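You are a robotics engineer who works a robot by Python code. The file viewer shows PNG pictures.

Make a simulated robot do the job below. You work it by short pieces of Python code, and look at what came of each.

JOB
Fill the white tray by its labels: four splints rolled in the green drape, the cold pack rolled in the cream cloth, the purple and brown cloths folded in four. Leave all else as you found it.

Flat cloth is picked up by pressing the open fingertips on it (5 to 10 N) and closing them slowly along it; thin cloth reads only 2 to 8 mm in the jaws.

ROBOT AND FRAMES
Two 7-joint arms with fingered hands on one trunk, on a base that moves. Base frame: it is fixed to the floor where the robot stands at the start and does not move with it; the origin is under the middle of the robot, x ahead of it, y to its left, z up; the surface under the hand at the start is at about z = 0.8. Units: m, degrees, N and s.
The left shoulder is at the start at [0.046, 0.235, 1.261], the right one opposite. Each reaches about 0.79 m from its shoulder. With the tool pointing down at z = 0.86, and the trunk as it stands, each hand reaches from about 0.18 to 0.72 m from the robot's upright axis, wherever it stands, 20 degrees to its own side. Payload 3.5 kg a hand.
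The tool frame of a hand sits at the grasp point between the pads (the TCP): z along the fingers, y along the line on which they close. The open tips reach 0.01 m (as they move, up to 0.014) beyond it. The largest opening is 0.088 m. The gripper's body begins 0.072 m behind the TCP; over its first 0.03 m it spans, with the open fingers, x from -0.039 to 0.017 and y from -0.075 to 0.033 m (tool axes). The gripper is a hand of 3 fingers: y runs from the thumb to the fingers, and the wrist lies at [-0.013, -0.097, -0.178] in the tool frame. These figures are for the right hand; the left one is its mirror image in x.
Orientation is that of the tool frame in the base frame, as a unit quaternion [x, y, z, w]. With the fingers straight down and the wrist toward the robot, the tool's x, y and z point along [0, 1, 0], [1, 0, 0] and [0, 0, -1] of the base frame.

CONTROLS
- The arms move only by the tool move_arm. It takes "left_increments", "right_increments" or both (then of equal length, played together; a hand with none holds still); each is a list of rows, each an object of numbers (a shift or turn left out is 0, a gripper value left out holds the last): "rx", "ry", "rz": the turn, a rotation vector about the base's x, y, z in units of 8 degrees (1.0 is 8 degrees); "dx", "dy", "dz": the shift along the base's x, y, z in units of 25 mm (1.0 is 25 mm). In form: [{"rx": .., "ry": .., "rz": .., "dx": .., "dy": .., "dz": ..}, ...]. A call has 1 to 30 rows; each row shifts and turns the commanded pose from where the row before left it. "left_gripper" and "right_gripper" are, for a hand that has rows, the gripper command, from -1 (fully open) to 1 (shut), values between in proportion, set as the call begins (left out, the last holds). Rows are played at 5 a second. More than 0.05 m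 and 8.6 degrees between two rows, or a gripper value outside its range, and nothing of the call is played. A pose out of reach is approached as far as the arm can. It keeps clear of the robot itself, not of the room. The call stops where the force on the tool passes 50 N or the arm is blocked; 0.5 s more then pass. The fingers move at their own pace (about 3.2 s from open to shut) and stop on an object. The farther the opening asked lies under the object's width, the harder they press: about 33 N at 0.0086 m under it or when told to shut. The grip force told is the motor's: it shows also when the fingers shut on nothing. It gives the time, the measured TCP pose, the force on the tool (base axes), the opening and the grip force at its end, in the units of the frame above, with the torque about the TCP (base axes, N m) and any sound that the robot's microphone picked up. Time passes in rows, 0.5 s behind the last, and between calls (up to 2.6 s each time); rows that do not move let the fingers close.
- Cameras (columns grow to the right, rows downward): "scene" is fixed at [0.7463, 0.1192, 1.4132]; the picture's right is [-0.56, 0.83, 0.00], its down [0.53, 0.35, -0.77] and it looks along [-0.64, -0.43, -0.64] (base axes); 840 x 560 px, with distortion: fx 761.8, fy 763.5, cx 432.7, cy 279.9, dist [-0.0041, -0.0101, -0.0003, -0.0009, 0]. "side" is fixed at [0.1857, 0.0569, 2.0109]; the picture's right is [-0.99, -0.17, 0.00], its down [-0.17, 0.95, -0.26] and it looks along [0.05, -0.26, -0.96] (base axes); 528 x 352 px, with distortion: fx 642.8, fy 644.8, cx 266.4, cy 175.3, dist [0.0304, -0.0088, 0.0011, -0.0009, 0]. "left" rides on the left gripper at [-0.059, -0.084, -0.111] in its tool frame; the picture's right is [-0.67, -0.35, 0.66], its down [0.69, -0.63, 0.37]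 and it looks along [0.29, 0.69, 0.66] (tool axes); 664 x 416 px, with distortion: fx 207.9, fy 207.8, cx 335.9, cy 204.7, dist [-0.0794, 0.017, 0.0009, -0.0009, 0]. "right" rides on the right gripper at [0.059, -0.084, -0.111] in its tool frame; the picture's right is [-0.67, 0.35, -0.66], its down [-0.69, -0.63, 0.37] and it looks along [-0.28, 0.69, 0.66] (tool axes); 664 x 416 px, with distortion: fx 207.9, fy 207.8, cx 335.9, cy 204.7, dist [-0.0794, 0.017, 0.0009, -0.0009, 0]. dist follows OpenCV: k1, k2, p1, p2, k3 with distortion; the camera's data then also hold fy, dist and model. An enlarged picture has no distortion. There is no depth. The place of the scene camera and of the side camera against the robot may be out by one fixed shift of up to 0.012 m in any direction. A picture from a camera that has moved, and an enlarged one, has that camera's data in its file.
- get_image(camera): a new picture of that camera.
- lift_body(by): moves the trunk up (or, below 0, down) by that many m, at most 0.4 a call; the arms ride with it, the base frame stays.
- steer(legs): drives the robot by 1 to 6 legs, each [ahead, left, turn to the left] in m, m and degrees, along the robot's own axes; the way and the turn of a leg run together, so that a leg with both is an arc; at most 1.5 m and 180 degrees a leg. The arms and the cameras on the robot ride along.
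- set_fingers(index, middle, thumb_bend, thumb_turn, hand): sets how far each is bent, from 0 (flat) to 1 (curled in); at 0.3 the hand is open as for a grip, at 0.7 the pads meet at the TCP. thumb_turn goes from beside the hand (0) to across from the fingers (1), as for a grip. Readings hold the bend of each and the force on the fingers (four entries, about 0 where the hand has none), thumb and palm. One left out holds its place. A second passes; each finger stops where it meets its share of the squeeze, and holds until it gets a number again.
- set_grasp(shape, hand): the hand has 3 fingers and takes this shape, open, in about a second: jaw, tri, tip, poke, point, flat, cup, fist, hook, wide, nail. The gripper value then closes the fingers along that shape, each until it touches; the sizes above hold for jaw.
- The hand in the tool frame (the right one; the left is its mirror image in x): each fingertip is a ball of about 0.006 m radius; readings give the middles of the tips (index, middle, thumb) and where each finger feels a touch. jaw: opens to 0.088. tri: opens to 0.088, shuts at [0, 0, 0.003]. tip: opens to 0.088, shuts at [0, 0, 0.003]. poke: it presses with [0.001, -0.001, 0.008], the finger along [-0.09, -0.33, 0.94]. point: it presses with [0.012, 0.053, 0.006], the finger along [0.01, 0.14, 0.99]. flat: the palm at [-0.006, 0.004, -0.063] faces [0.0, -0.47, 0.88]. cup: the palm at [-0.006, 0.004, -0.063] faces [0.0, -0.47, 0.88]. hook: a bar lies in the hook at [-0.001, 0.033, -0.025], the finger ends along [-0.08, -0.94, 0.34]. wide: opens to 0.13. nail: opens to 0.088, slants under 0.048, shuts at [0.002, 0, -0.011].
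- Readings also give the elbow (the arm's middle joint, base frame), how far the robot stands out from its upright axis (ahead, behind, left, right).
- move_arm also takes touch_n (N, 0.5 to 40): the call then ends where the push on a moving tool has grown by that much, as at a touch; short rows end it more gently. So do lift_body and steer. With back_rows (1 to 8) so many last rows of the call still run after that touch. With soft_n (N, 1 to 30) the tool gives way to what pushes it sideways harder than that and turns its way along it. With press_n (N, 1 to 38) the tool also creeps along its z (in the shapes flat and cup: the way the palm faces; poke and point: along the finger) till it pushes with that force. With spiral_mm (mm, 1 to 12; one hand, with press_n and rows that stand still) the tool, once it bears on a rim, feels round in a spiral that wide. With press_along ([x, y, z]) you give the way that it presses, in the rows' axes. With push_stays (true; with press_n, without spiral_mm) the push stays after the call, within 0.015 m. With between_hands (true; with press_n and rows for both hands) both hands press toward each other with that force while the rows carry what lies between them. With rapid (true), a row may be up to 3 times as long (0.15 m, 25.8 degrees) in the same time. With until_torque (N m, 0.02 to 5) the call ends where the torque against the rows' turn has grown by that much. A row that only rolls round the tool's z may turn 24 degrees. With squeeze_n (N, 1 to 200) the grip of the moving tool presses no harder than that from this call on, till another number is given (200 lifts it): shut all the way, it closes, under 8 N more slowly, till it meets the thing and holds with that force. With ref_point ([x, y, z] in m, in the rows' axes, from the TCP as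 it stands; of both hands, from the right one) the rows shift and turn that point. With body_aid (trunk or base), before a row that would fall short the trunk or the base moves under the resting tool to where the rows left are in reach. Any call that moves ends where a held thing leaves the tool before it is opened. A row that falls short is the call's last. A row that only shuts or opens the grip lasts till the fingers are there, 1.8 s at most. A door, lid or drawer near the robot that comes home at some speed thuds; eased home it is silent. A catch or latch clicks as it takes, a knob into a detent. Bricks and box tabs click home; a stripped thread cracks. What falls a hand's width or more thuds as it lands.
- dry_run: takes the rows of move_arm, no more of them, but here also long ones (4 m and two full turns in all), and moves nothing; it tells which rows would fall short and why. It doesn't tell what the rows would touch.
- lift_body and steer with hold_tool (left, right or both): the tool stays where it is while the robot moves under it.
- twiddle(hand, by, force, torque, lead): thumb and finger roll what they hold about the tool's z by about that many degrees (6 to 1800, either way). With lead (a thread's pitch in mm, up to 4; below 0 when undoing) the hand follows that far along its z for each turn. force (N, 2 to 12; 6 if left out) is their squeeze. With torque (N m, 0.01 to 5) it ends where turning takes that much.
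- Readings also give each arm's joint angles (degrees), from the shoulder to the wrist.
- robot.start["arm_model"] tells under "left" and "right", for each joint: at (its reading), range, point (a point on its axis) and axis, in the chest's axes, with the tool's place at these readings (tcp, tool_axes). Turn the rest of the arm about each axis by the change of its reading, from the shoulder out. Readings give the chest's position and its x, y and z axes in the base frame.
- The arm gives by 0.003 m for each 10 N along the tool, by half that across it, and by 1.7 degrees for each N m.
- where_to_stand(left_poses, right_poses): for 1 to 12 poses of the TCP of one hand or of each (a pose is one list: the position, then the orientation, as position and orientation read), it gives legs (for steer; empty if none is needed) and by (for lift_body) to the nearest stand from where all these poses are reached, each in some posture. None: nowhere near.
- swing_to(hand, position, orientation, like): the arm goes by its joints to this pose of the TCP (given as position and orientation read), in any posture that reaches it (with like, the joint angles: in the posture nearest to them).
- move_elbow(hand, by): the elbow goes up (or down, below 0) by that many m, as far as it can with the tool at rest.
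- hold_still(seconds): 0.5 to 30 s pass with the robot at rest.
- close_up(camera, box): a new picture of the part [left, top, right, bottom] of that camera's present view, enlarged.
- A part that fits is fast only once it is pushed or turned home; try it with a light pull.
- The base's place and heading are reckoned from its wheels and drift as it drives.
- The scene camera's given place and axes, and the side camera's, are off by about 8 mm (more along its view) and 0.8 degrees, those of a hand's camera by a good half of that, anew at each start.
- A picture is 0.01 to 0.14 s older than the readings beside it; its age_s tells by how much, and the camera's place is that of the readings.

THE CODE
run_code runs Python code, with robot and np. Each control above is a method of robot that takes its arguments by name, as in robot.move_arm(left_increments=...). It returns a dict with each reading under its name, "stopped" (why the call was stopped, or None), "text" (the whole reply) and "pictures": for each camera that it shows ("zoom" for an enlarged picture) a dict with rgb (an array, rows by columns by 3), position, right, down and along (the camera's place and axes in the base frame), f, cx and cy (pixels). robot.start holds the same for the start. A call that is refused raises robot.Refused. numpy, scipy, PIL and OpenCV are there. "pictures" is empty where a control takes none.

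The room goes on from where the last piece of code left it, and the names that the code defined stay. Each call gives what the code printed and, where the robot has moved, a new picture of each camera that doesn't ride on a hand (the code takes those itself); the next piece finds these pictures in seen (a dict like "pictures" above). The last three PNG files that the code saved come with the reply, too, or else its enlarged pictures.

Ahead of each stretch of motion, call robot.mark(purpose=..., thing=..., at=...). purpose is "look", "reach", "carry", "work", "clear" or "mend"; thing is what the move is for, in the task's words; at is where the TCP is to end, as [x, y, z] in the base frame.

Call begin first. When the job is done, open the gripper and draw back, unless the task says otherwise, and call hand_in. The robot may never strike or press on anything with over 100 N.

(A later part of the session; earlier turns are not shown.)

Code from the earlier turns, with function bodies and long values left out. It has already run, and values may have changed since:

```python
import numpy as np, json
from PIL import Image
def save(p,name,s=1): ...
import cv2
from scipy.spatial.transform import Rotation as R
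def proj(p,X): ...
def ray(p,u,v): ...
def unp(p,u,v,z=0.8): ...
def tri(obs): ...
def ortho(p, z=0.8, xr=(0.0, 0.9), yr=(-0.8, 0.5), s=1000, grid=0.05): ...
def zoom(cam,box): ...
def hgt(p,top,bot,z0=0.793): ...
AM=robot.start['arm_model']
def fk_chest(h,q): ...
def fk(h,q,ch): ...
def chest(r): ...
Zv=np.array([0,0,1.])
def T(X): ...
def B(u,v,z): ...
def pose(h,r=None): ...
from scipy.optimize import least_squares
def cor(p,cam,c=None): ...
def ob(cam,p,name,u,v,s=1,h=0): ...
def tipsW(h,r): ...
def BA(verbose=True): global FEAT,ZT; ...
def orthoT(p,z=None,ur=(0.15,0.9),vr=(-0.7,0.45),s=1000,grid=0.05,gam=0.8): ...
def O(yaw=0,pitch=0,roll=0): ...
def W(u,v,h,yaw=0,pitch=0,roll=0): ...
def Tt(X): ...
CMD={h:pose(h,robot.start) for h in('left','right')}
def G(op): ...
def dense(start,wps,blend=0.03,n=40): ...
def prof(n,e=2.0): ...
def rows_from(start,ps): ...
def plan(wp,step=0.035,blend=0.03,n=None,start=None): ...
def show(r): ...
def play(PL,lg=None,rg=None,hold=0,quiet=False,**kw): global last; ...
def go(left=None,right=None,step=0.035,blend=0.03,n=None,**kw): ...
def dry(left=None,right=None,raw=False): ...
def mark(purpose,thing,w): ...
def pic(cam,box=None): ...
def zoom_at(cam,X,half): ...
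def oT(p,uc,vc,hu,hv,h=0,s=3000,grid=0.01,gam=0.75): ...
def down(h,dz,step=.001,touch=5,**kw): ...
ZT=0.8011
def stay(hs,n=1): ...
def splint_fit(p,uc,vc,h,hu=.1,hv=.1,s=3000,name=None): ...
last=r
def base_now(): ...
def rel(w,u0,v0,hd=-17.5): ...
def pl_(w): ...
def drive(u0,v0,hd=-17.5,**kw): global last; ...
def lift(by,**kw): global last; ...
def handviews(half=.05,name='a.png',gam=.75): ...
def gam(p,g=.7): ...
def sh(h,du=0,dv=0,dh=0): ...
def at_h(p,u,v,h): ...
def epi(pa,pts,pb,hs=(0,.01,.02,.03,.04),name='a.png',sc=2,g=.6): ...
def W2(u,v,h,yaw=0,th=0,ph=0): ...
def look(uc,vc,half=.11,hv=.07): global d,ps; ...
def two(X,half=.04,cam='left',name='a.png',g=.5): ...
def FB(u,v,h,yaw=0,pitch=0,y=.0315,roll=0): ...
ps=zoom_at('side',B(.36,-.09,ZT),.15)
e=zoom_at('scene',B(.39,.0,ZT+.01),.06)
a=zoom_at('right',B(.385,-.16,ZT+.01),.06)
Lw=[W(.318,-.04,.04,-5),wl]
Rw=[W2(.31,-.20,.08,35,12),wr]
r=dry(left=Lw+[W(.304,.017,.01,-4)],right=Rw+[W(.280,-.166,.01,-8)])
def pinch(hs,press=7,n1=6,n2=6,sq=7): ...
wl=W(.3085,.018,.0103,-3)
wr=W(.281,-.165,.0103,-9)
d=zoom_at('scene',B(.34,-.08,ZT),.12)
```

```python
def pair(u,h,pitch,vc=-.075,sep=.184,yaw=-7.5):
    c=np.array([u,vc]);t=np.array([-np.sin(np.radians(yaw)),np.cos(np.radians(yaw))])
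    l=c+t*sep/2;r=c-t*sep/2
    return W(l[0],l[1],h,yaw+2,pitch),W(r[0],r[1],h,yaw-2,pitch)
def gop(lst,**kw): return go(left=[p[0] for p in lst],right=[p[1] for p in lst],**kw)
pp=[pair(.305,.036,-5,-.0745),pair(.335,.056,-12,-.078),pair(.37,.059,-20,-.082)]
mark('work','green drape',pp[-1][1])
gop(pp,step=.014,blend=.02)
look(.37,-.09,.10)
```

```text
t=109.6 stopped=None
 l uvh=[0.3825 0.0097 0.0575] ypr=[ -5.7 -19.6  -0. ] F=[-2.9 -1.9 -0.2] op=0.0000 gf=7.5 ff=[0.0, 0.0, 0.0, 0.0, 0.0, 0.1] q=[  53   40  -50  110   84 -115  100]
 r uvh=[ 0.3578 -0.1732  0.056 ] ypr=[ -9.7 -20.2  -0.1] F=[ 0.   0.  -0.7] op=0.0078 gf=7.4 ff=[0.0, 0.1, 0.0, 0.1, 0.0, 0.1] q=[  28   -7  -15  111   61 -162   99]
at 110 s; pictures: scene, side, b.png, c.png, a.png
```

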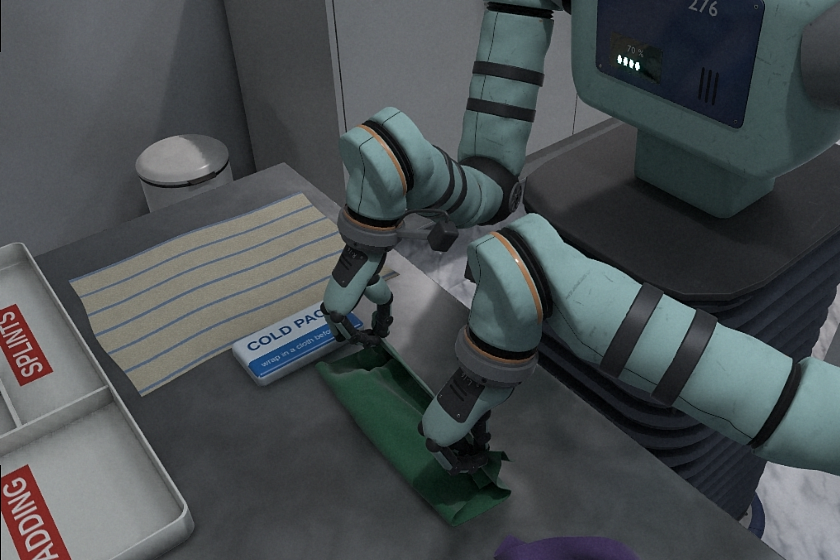

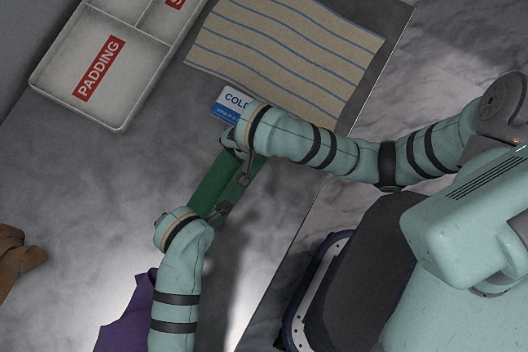

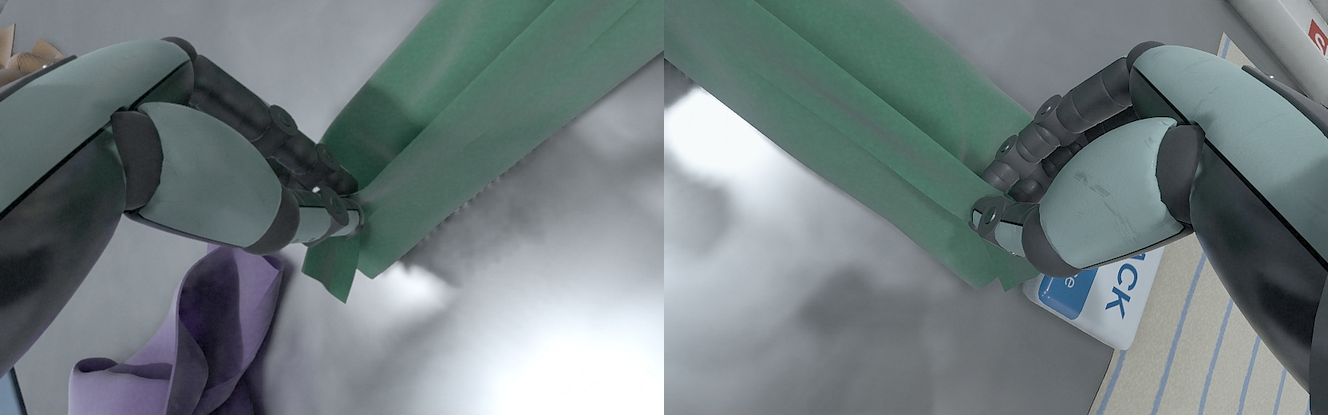

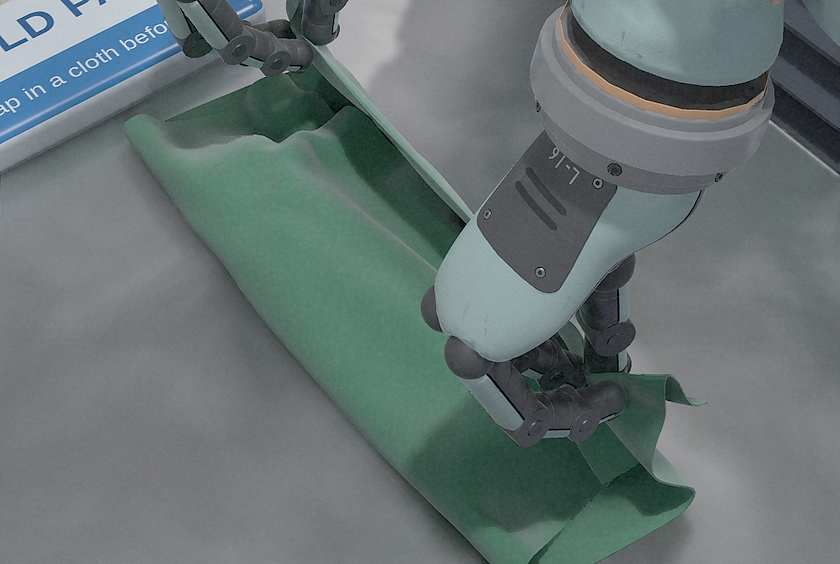

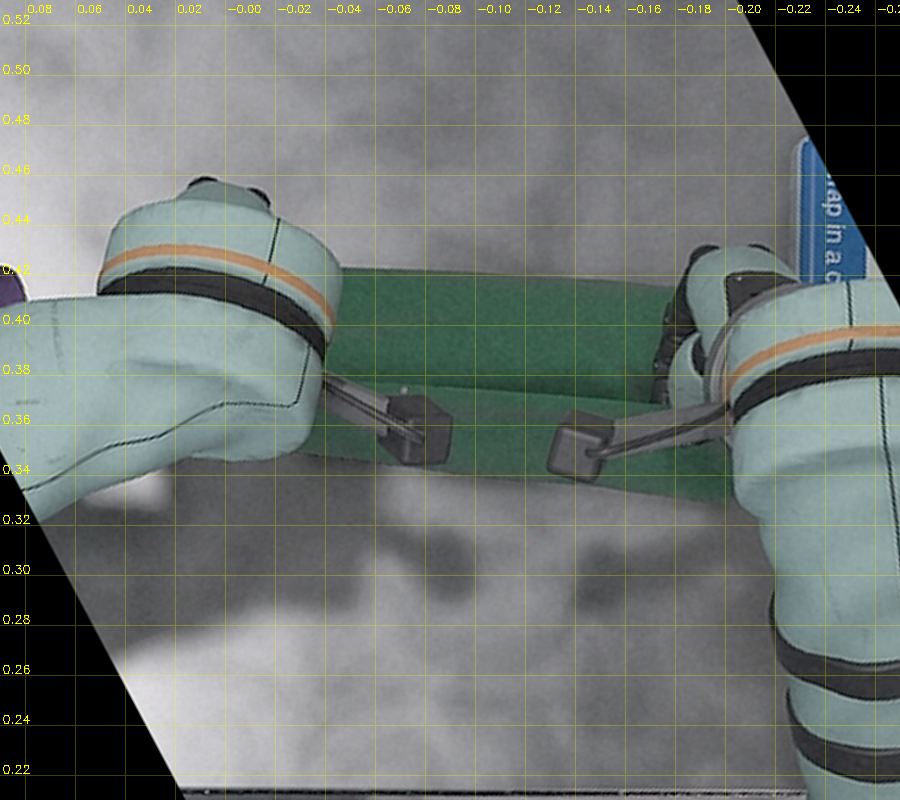

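```python
print(Tt(np.array(last['right_elbow'])),Tt(np.array(last['left_elbow'])))
def elbow(h,by):
    global last
    r=robot.move_elbow(hand=h,by=by);last=r
    for k in CMD: CMD[k]=pose(k,r)
    show(r);print(Tt(np.array(r[h+'_elbow'])).round(3))
mark('work','green drape',CMD['right'])
elbow('right',.14)
e=zoom_at('scene',B(.36,-.12,ZT+.02),.06);f=zoom_at('scene',B(.37,.01,ZT+.02),.05);Image.fromarray(np.hstack([gam(e,.45),gam(f,.45)])).save('b.png')
```

```text
[ 0.11159742 -0.27412956  0.0879    ] [0.22692764 0.28125584 0.2149    ]
t=110.0 stopped=None
 l uvh=[0.3826 0.0097 0.0574] ypr=[ -5.7 -19.5  -0.1] F=[-2.8 -1.7 -0.4] op=0.0000 gf=6.9 ff=[0.0, 0.0, 0.0, 0.1, 0.0, 0.1] q=[  53   40  -50  110   84 -115  100]
 r uvh=[ 0.3576 -0.1728  0.0562] ypr=[ -9.7 -20.1  -0.2] F=[ 0.1 -0.3 -0.4] op=0.0078 gf=7.5 ff=[0.0, 0.0, 0.0, 0.0, 0.0, 0.0] q=[  28   -7  -15  112   61 -162   99]
[ 0.112 -0.274  0.088]
at 110 s; pictures: scene, side, b.png
```

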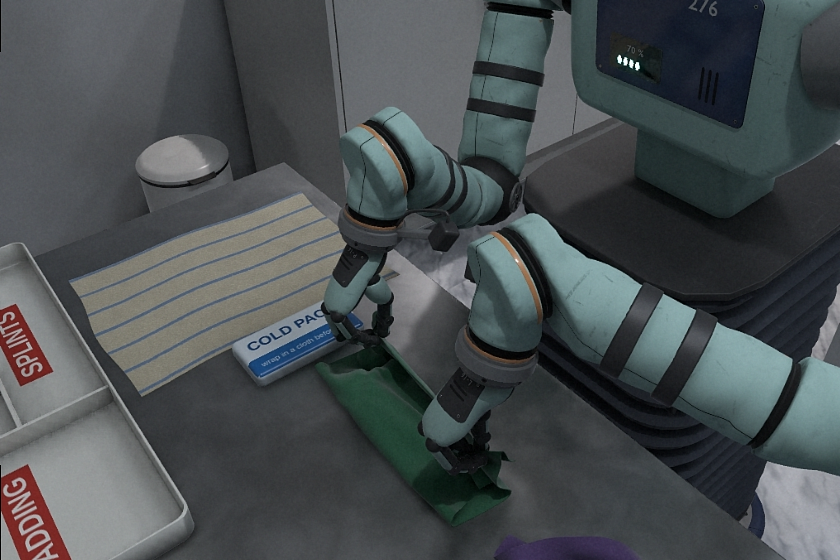

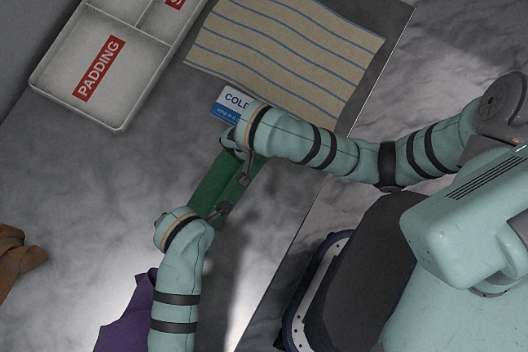

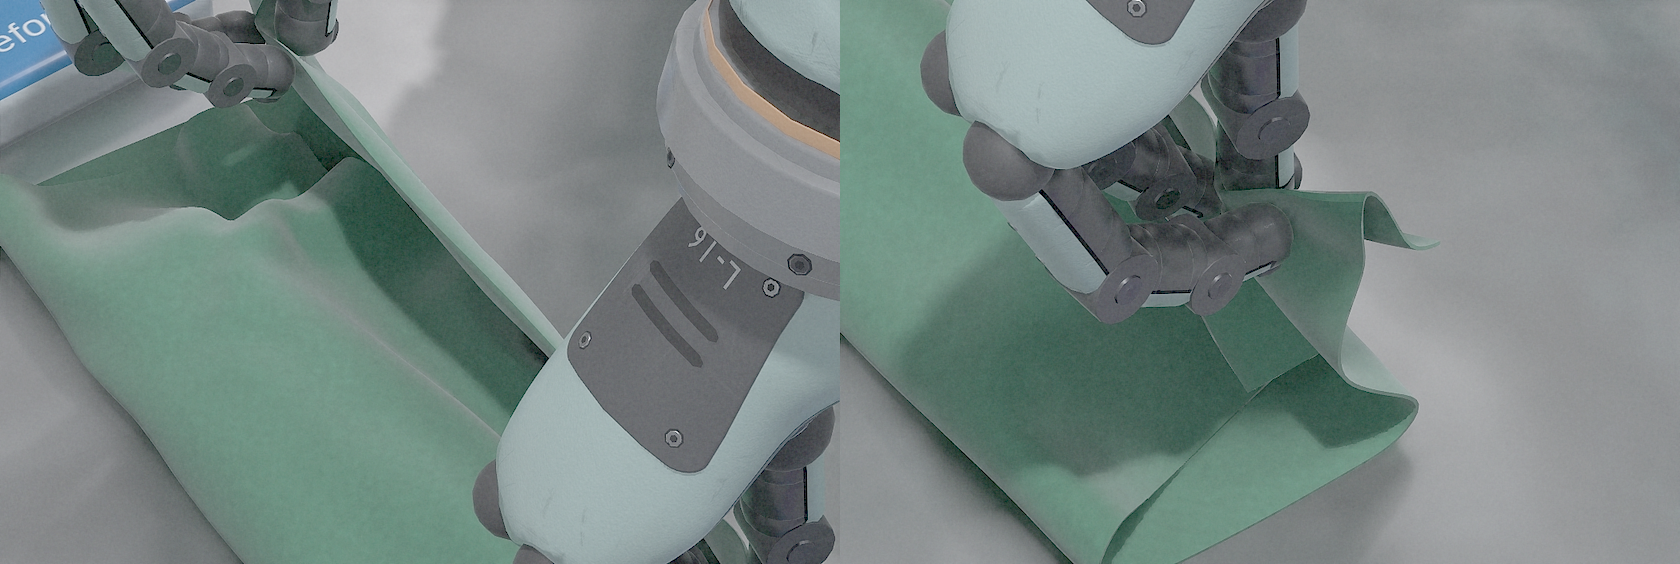

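```python
print(last['text'][-500:])
def ik_family(h,w,ch=None,q0=None,sw=None):
    ch=ch or chest(last);q0=np.array(q0 if q0 is not None else last[h+'_joint angles'],float)
    rng=np.array(AM[h]['range'])
    def res(q):
        p,Rm,pts,axs=fk(h,q,ch)
        out=list((p-w[0])*100)+list((R.from_matrix(Rm)*w[1].inv()).as_rotvec()*20)
        if sw is not None: out.append(np.radians(swivel(h,pts)-sw)*5)
        else: out+=list((q-q0)*1e-4)
        return np.array(out)
    s=least_squares(res,np.clip(q0,rng[:,0]+.1,rng[:,1]-.1),bounds=(rng[:,0],rng[:,1]))
    return s.x,np.linalg.norm(s.fun[:6])
def swivel(h,pts):
    S_,E_,W_=pts[1],pts[3],pts[5];a=W_-S_;a/=np.linalg.norm(a);e=E_-S_;e-=a*(e@a);dn=-Zv-a*(-Zv@a);dn/=np.linalg.norm(dn);o=np.cross(a,dn)*(1 if h=='right' else -1)*-1
    return np.degrees(np.arctan2(e@o,e@dn))
q=np.array(last['right_joint angles']);print(swivel('right',fk('right',q,chest(last))[2]),swivel('left',fk('left',last['left_joint angles'],chest(last))[2]))
for sw in [-20,0,10,20,40,60,80]:
    q,e=ik_family('right',CMD['right'],q0=q,sw=sw);print(sw,q.round(),round(e,2),Tt(fk('right',q,chest(last))[2][3]).round(2))
pp=[pair(.41,.051,-20,-.087),pair(.44,.038,-20,-.09),pair(.452,.024,-20,-.091)]
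dry(left=[p[0] for p in pp],right=[p[1] for p in pp]);
```

```text
0059, 0.0023], [-0.0091, 0.007, 0.0017], [0.0012, -0.0056, 0.0014]]
right_joint angles: [28.1, -7.3, -14.9, 111.5, 60.6, -161.6, 99.4]
right_elbow: [0.024, -0.295, 0.889]
right hand out of reach, approached as far as the arm can: row 1
trunk travel left (down, up): [-0.24, 0.215]
robot x, y, heading: [-0.0876, -0.0674, -17.8]
stands out: [0.5, 0.26, 0.44, 0.31]
chest position: [-0.0782, -0.0711, 1.1633]
chest axes: [[0.9444, -0.3039, -0.1256], [0.3063, 0.9519, -0.0006], [0.1197, -0.038, 0.9921]]
-0.6922196148976344 63.901216060209634
-20 [  25.  -22.   -4.  111.   29. -145.   68.] 0.0 [ 0.09 -0.2   0.1 ]
0 [  28.   -7.  -15.  111.   60. -160.   98.] 0.0 [ 0.11 -0.27  0.09]
10 [  31.    1.  -20.  111.   73. -164.  111.] 0.0 [ 0.13 -0.31  0.09]
20 [  34.    9.  -25.  111.   81. -161.  118.] 0.0 [ 0.15 -0.34  0.1 ]
40 [  42.   23.  -37.  112.   86. -147.  124.] 0.0 [ 0.19 -0.4   0.14]
60 [  53.   34.  -51.  112.   88. -128.  125.] 0.0 [ 0.22 -0.44  0.2 ]
80 [  67.   43.  -69.  113.   88. -109.  126.] 0.0 [ 0.26 -0.46  0.27]
every row is in reach
left fingertips at the last pose, as now bent (base frame): [[0.44, -0.146, 0.82], [0.445, -0.13, 0.822], [0.435, -0.137, 0.825]]
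right fingertips at the last pose, as now bent (base frame): [[0.371, -0.305, 0.821], [0.366, -0.317, 0.821], [0.36, -0.303, 0.826]]
at 110 s; pictures: scene, side
```

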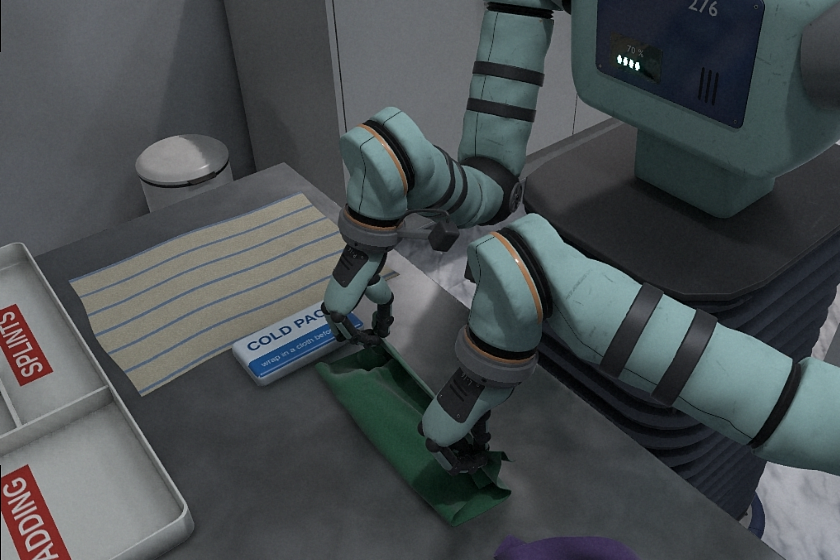

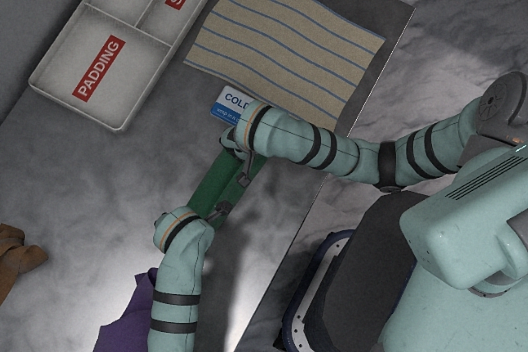

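```python
pp=[pair(.405,.054,-17,-.0865),pair(.435,.041,-14,-.09)]
mark('work','green drape',pp[-1][1])
gop(pp,step=.012,blend=.02)
look(.40,-.09,.10)
```

```text
t=112.1 stopped=None
 l uvh=[0.4473 0.0009 0.0406] ypr=[ -5.7 -14.    0.2] F=[-2.1 -2.6  1.8] op=0.0000 gf=6.7 ff=[0.0, 0.0, 0.0, 0.1, 0.1, 0.1] q=[  55   34  -49   97   72 -104   87]
 r uvh=[ 0.4232 -0.1822  0.041 ] ypr=[ -9.3 -13.7   0.1] F=[-1.3  1.3  0.2] op=0.0076 gf=7.6 ff=[0.0, 0.1, 0.0, 0.0, 0.0, 0.0] q=[  39   14  -28  101   60 -132   97]
at 112 s; pictures: scene, side, b.png, c.png, a.png
```

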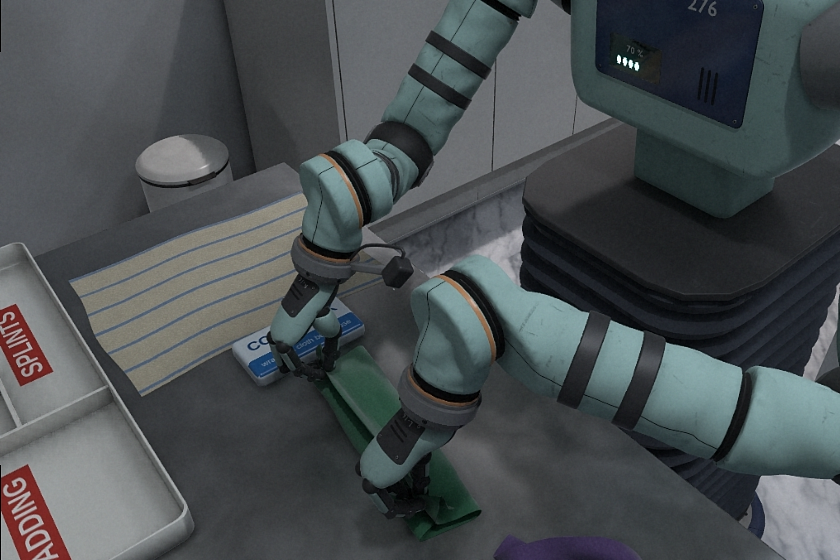

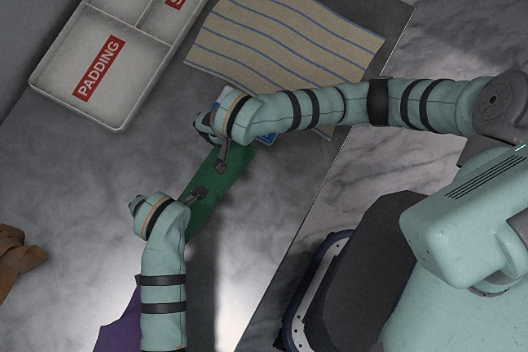

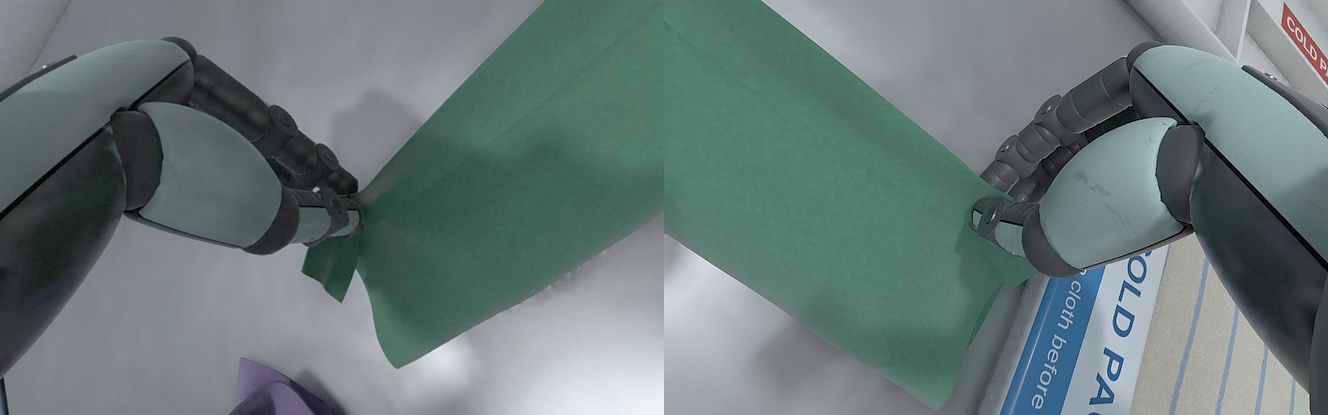

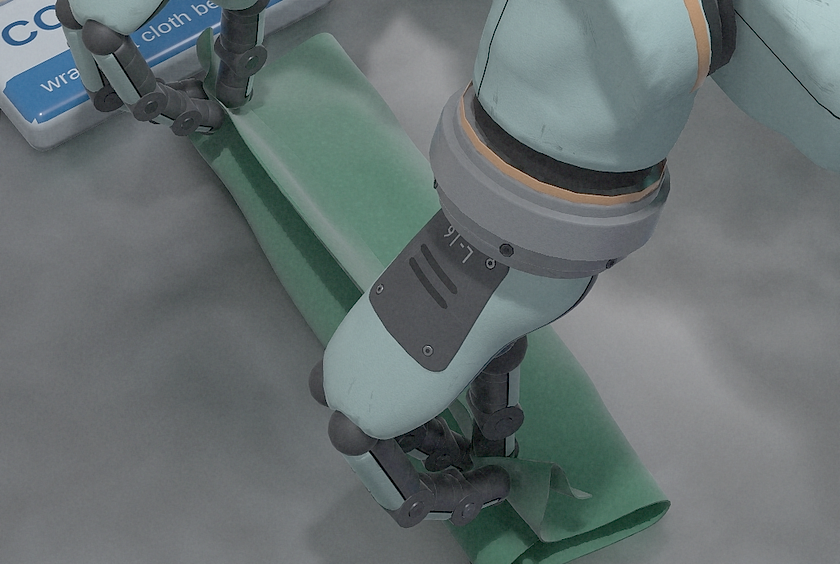

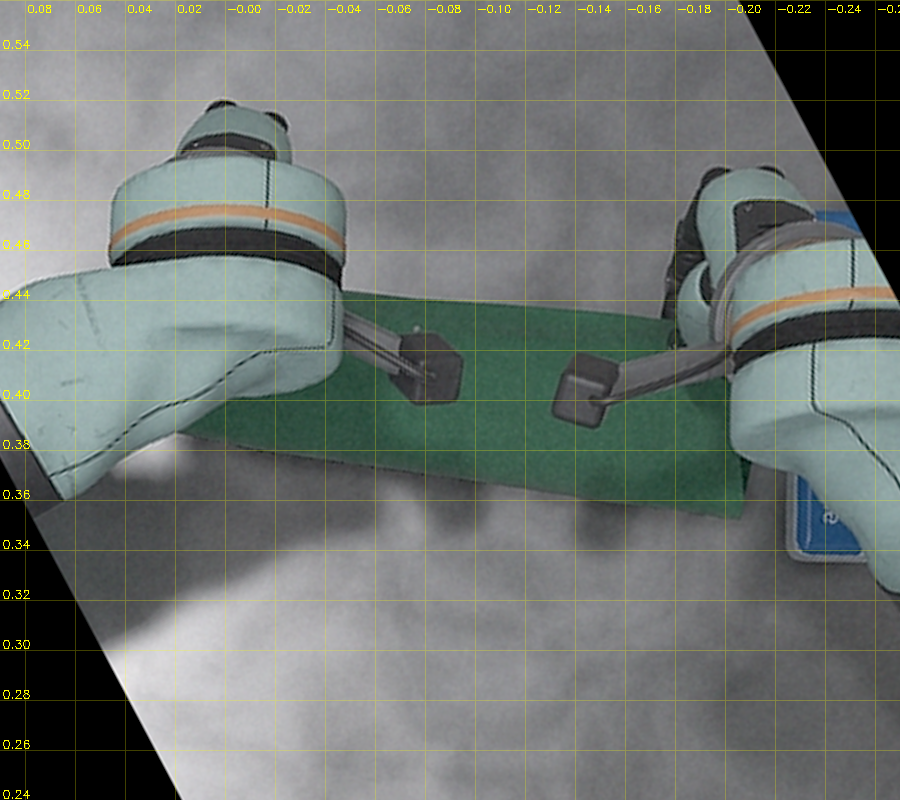

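```python
pp=[pair(.452,.031,-10,-.0915,yaw=-6),pair(.458,.019,-6,-.092,yaw=-6)]
mark('work','green drape',pp[-1][1])
gop(pp,step=.009,blend=.01)
look(.43,-.09,.09)
```

```text
t=113.7 stopped=None
 l uvh=[ 0.4665 -0.0008  0.0188] ypr=[-3.8 -6.6 -0.1] F=[-2.6  0.5  2.6] op=0.0000 gf=6.4 ff=[0.0, 0.0, 0.0, 0.0, 0.1, 0.0] q=[ 52  33 -51  96  58 -95  86]
 r uvh=[ 0.4479 -0.1831  0.0197] ypr=[-8.1 -6.3  0.1] F=[-0.4  0.2  0.6] op=0.0070 gf=7.0 ff=[0.0, 0.1, 0.1, 0.1, 0.1, 0.0] q=[  40   18  -34   98   48 -115   90]
at 114 s; pictures: scene, side, b.png, c.png, a.png
```

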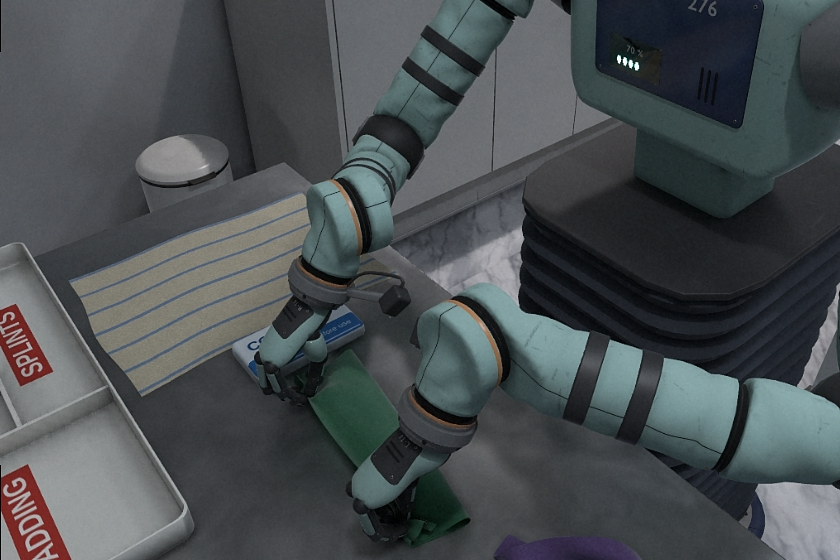

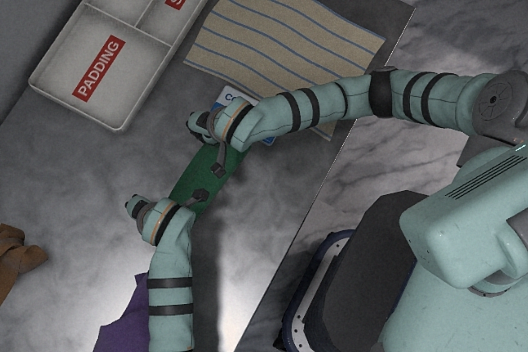

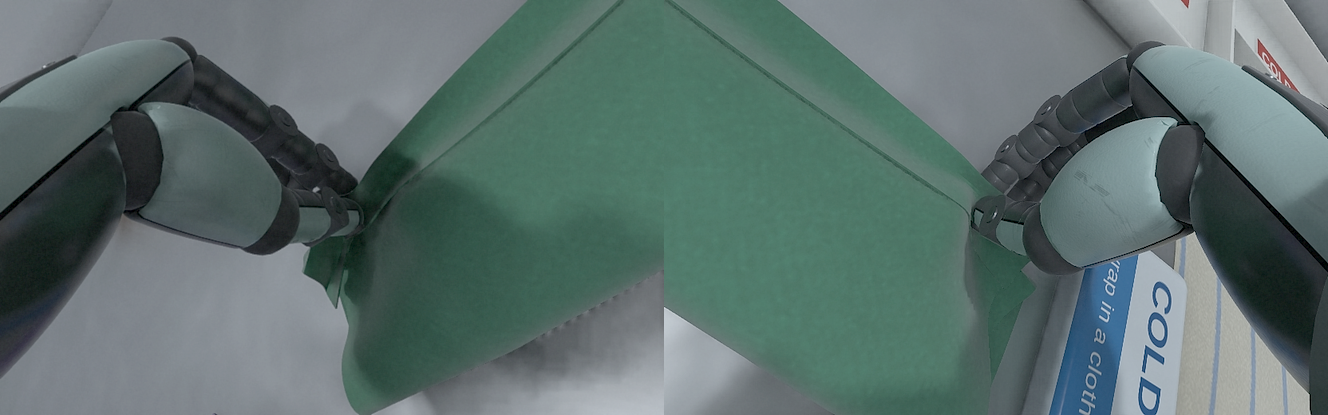

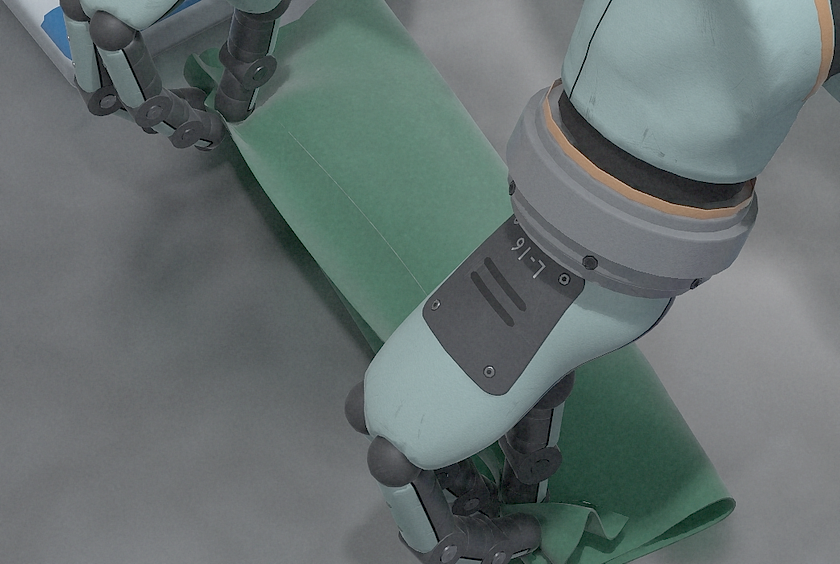

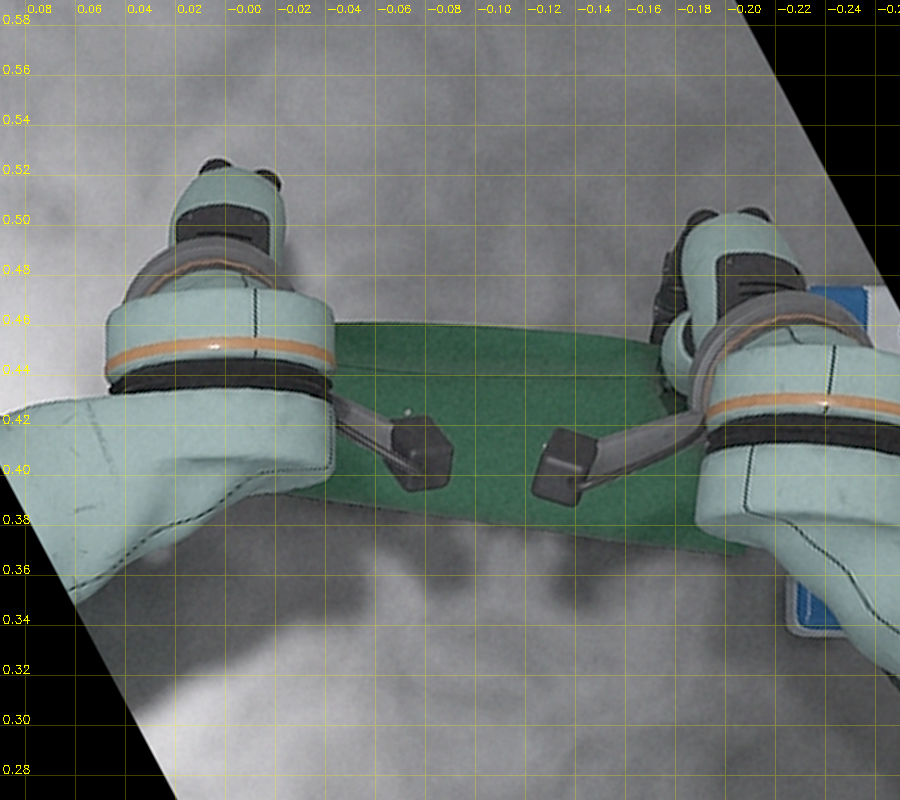

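```python
pp=[pair(.468,.019,-6,-.093,yaw=-6)]
mark('clear','green drape',pair(.47,.07,0,-.093)[1])
gop(pp,n=4,lg=G(.024),rg=G(.024),quiet=True)
gop([pair(.478,.03,-4,-.094,yaw=-6),pair(.465,.075,0,-.093,.20,yaw=-4)],step=.018)
look(.43,-.09,.11,.09)
```

```text
t=116.6 stopped=None
 l uvh=[0.4721 0.0071 0.0742] ypr=[-2.1 -0.   0. ] F=[-1.2 -0.6 -0.4] op=0.0224 gf=0.0 ff=[0.1, 0.0, 0.0, 0.0, 0.0, 0.1] q=[  53   36  -47  104   58 -102   92]
 r uvh=[ 0.4586 -0.1934  0.0753] ypr=[-5.9  0.4 -0.1] F=[-0.5 -0.4 -0.3] op=0.0219 gf=0.0 ff=[0.0, 0.0, 0.1, 0.0, 0.0, 0.1] q=[  42   20  -32  106   49 -119   90]
at 117 s; pictures: scene, side, b.png, c.png, a.png
```

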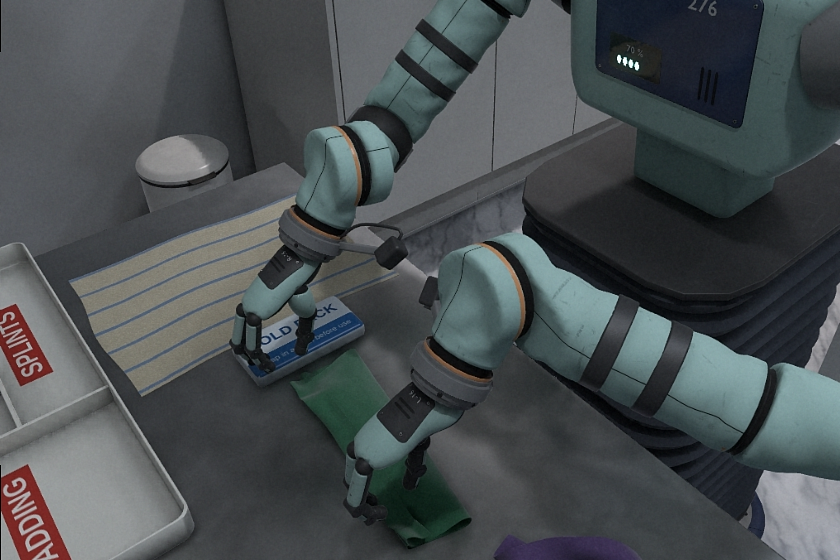

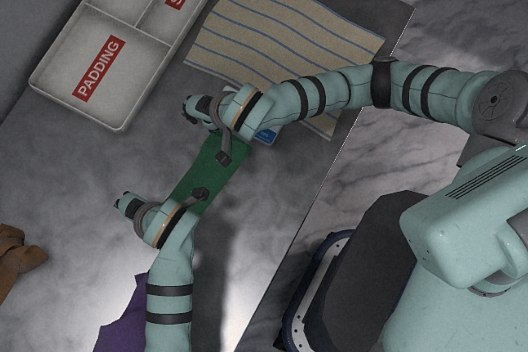

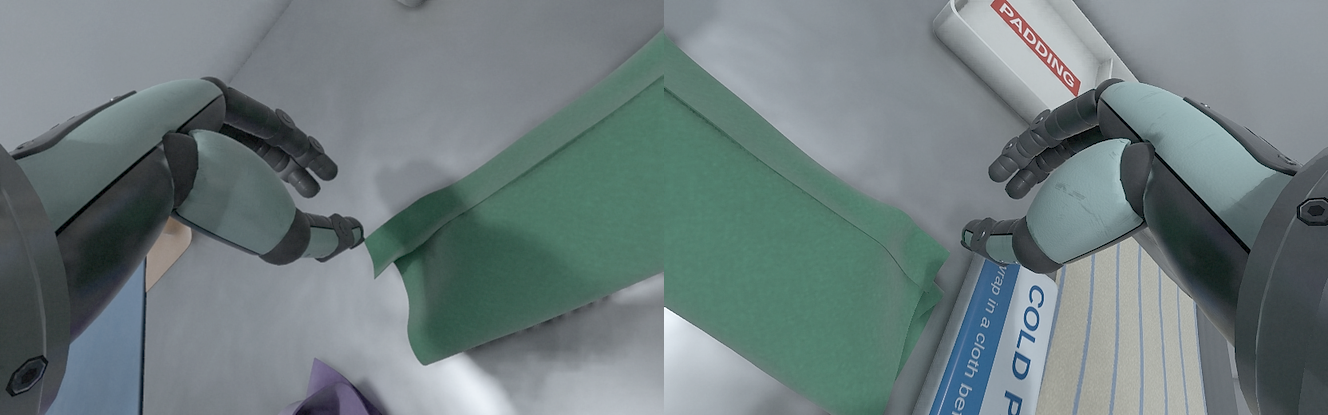

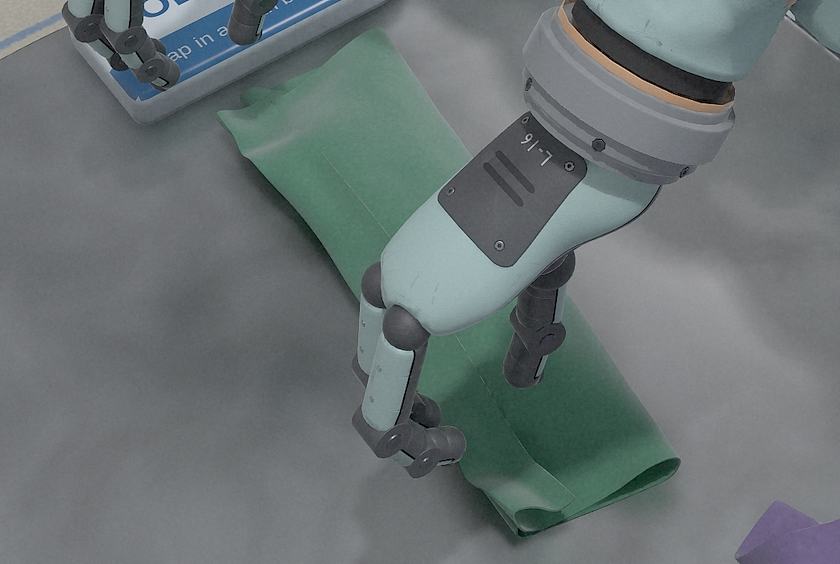

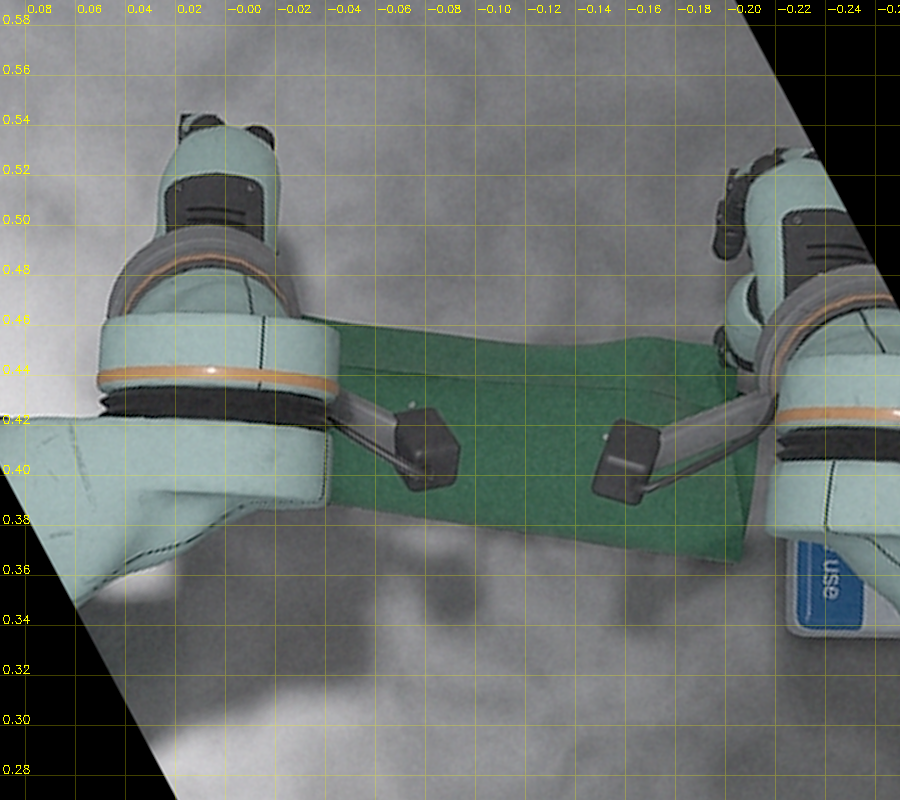

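```python
a=zoom_at('left',B(.44,-.02,ZT+.02),.05);b=zoom_at('right',B(.43,-.16,ZT+.02),.05)
Image.fromarray(np.hstack([gam(a,.5),gam(b,.5)])).resize((1992,622),Image.LANCZOS).save('a.png')
e=zoom_at('scene',B(.43,.005,ZT+.012),.04);f=zoom_at('scene',B(.42,-.15,ZT+.02),.05);Image.fromarray(np.hstack([gam(e,.5),gam(f,.5)])).save('b.png')
ps2=zoom_at('side',B(.42,-.1,ZT),.11)
epi(d,[(575,497),(530,455),(500,405),(460,338),(385,230),(345,180),(680,462),(620,385),(460,140),(300,215),(350,288)],ps2,hs=(0,.01,.02,.03,.04),name='c.png',sc=2.5,g=.5)
```

```text
0 [[0.442, 0.022], [0.446, 0.027], [0.45, 0.032], [0.453, 0.038], [0.457, 0.043]]
1 [[0.444, -0.001], [0.448, 0.004], [0.452, 0.01], [0.455, 0.015], [0.459, 0.02]]
2 [[0.44, -0.025], [0.444, -0.019], [0.448, -0.014], [0.451, -0.008], [0.455, -0.002]]
3 [[0.434, -0.059], [0.438, -0.053], [0.442, -0.046], [0.446, -0.04], [0.449, -0.033]]
4 [[0.427, -0.121], [0.431, -0.114], [0.435, -0.106], [0.439, -0.099], [0.443, -0.091]]
5 [[0.425, -0.154], [0.429, -0.146], [0.433, -0.138], [0.437, -0.13], [0.441, -0.122]]
6 [[0.404, 0.035], [0.408, 0.04], [0.413, 0.045], [0.417, 0.05], [0.422, 0.055]]
7 [[0.4, -0.004], [0.404, 0.002], [0.409, 0.007], [0.413, 0.013], [0.418, 0.018]]
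8 [[0.375, -0.141], [0.38, -0.133], [0.384, -0.126], [0.389, -0.118], [0.394, -0.11]]
9 [[0.449, -0.15], [0.453, -0.142], [0.456, -0.134], [0.46, -0.126], [0.464, -0.118]]
10 [[0.453, -0.106], [0.457, -0.098], [0.461, -0.091], [0.464, -0.084], [0.468, -0.077]]
at 117 s; pictures: a.png, b.png, c.png
```

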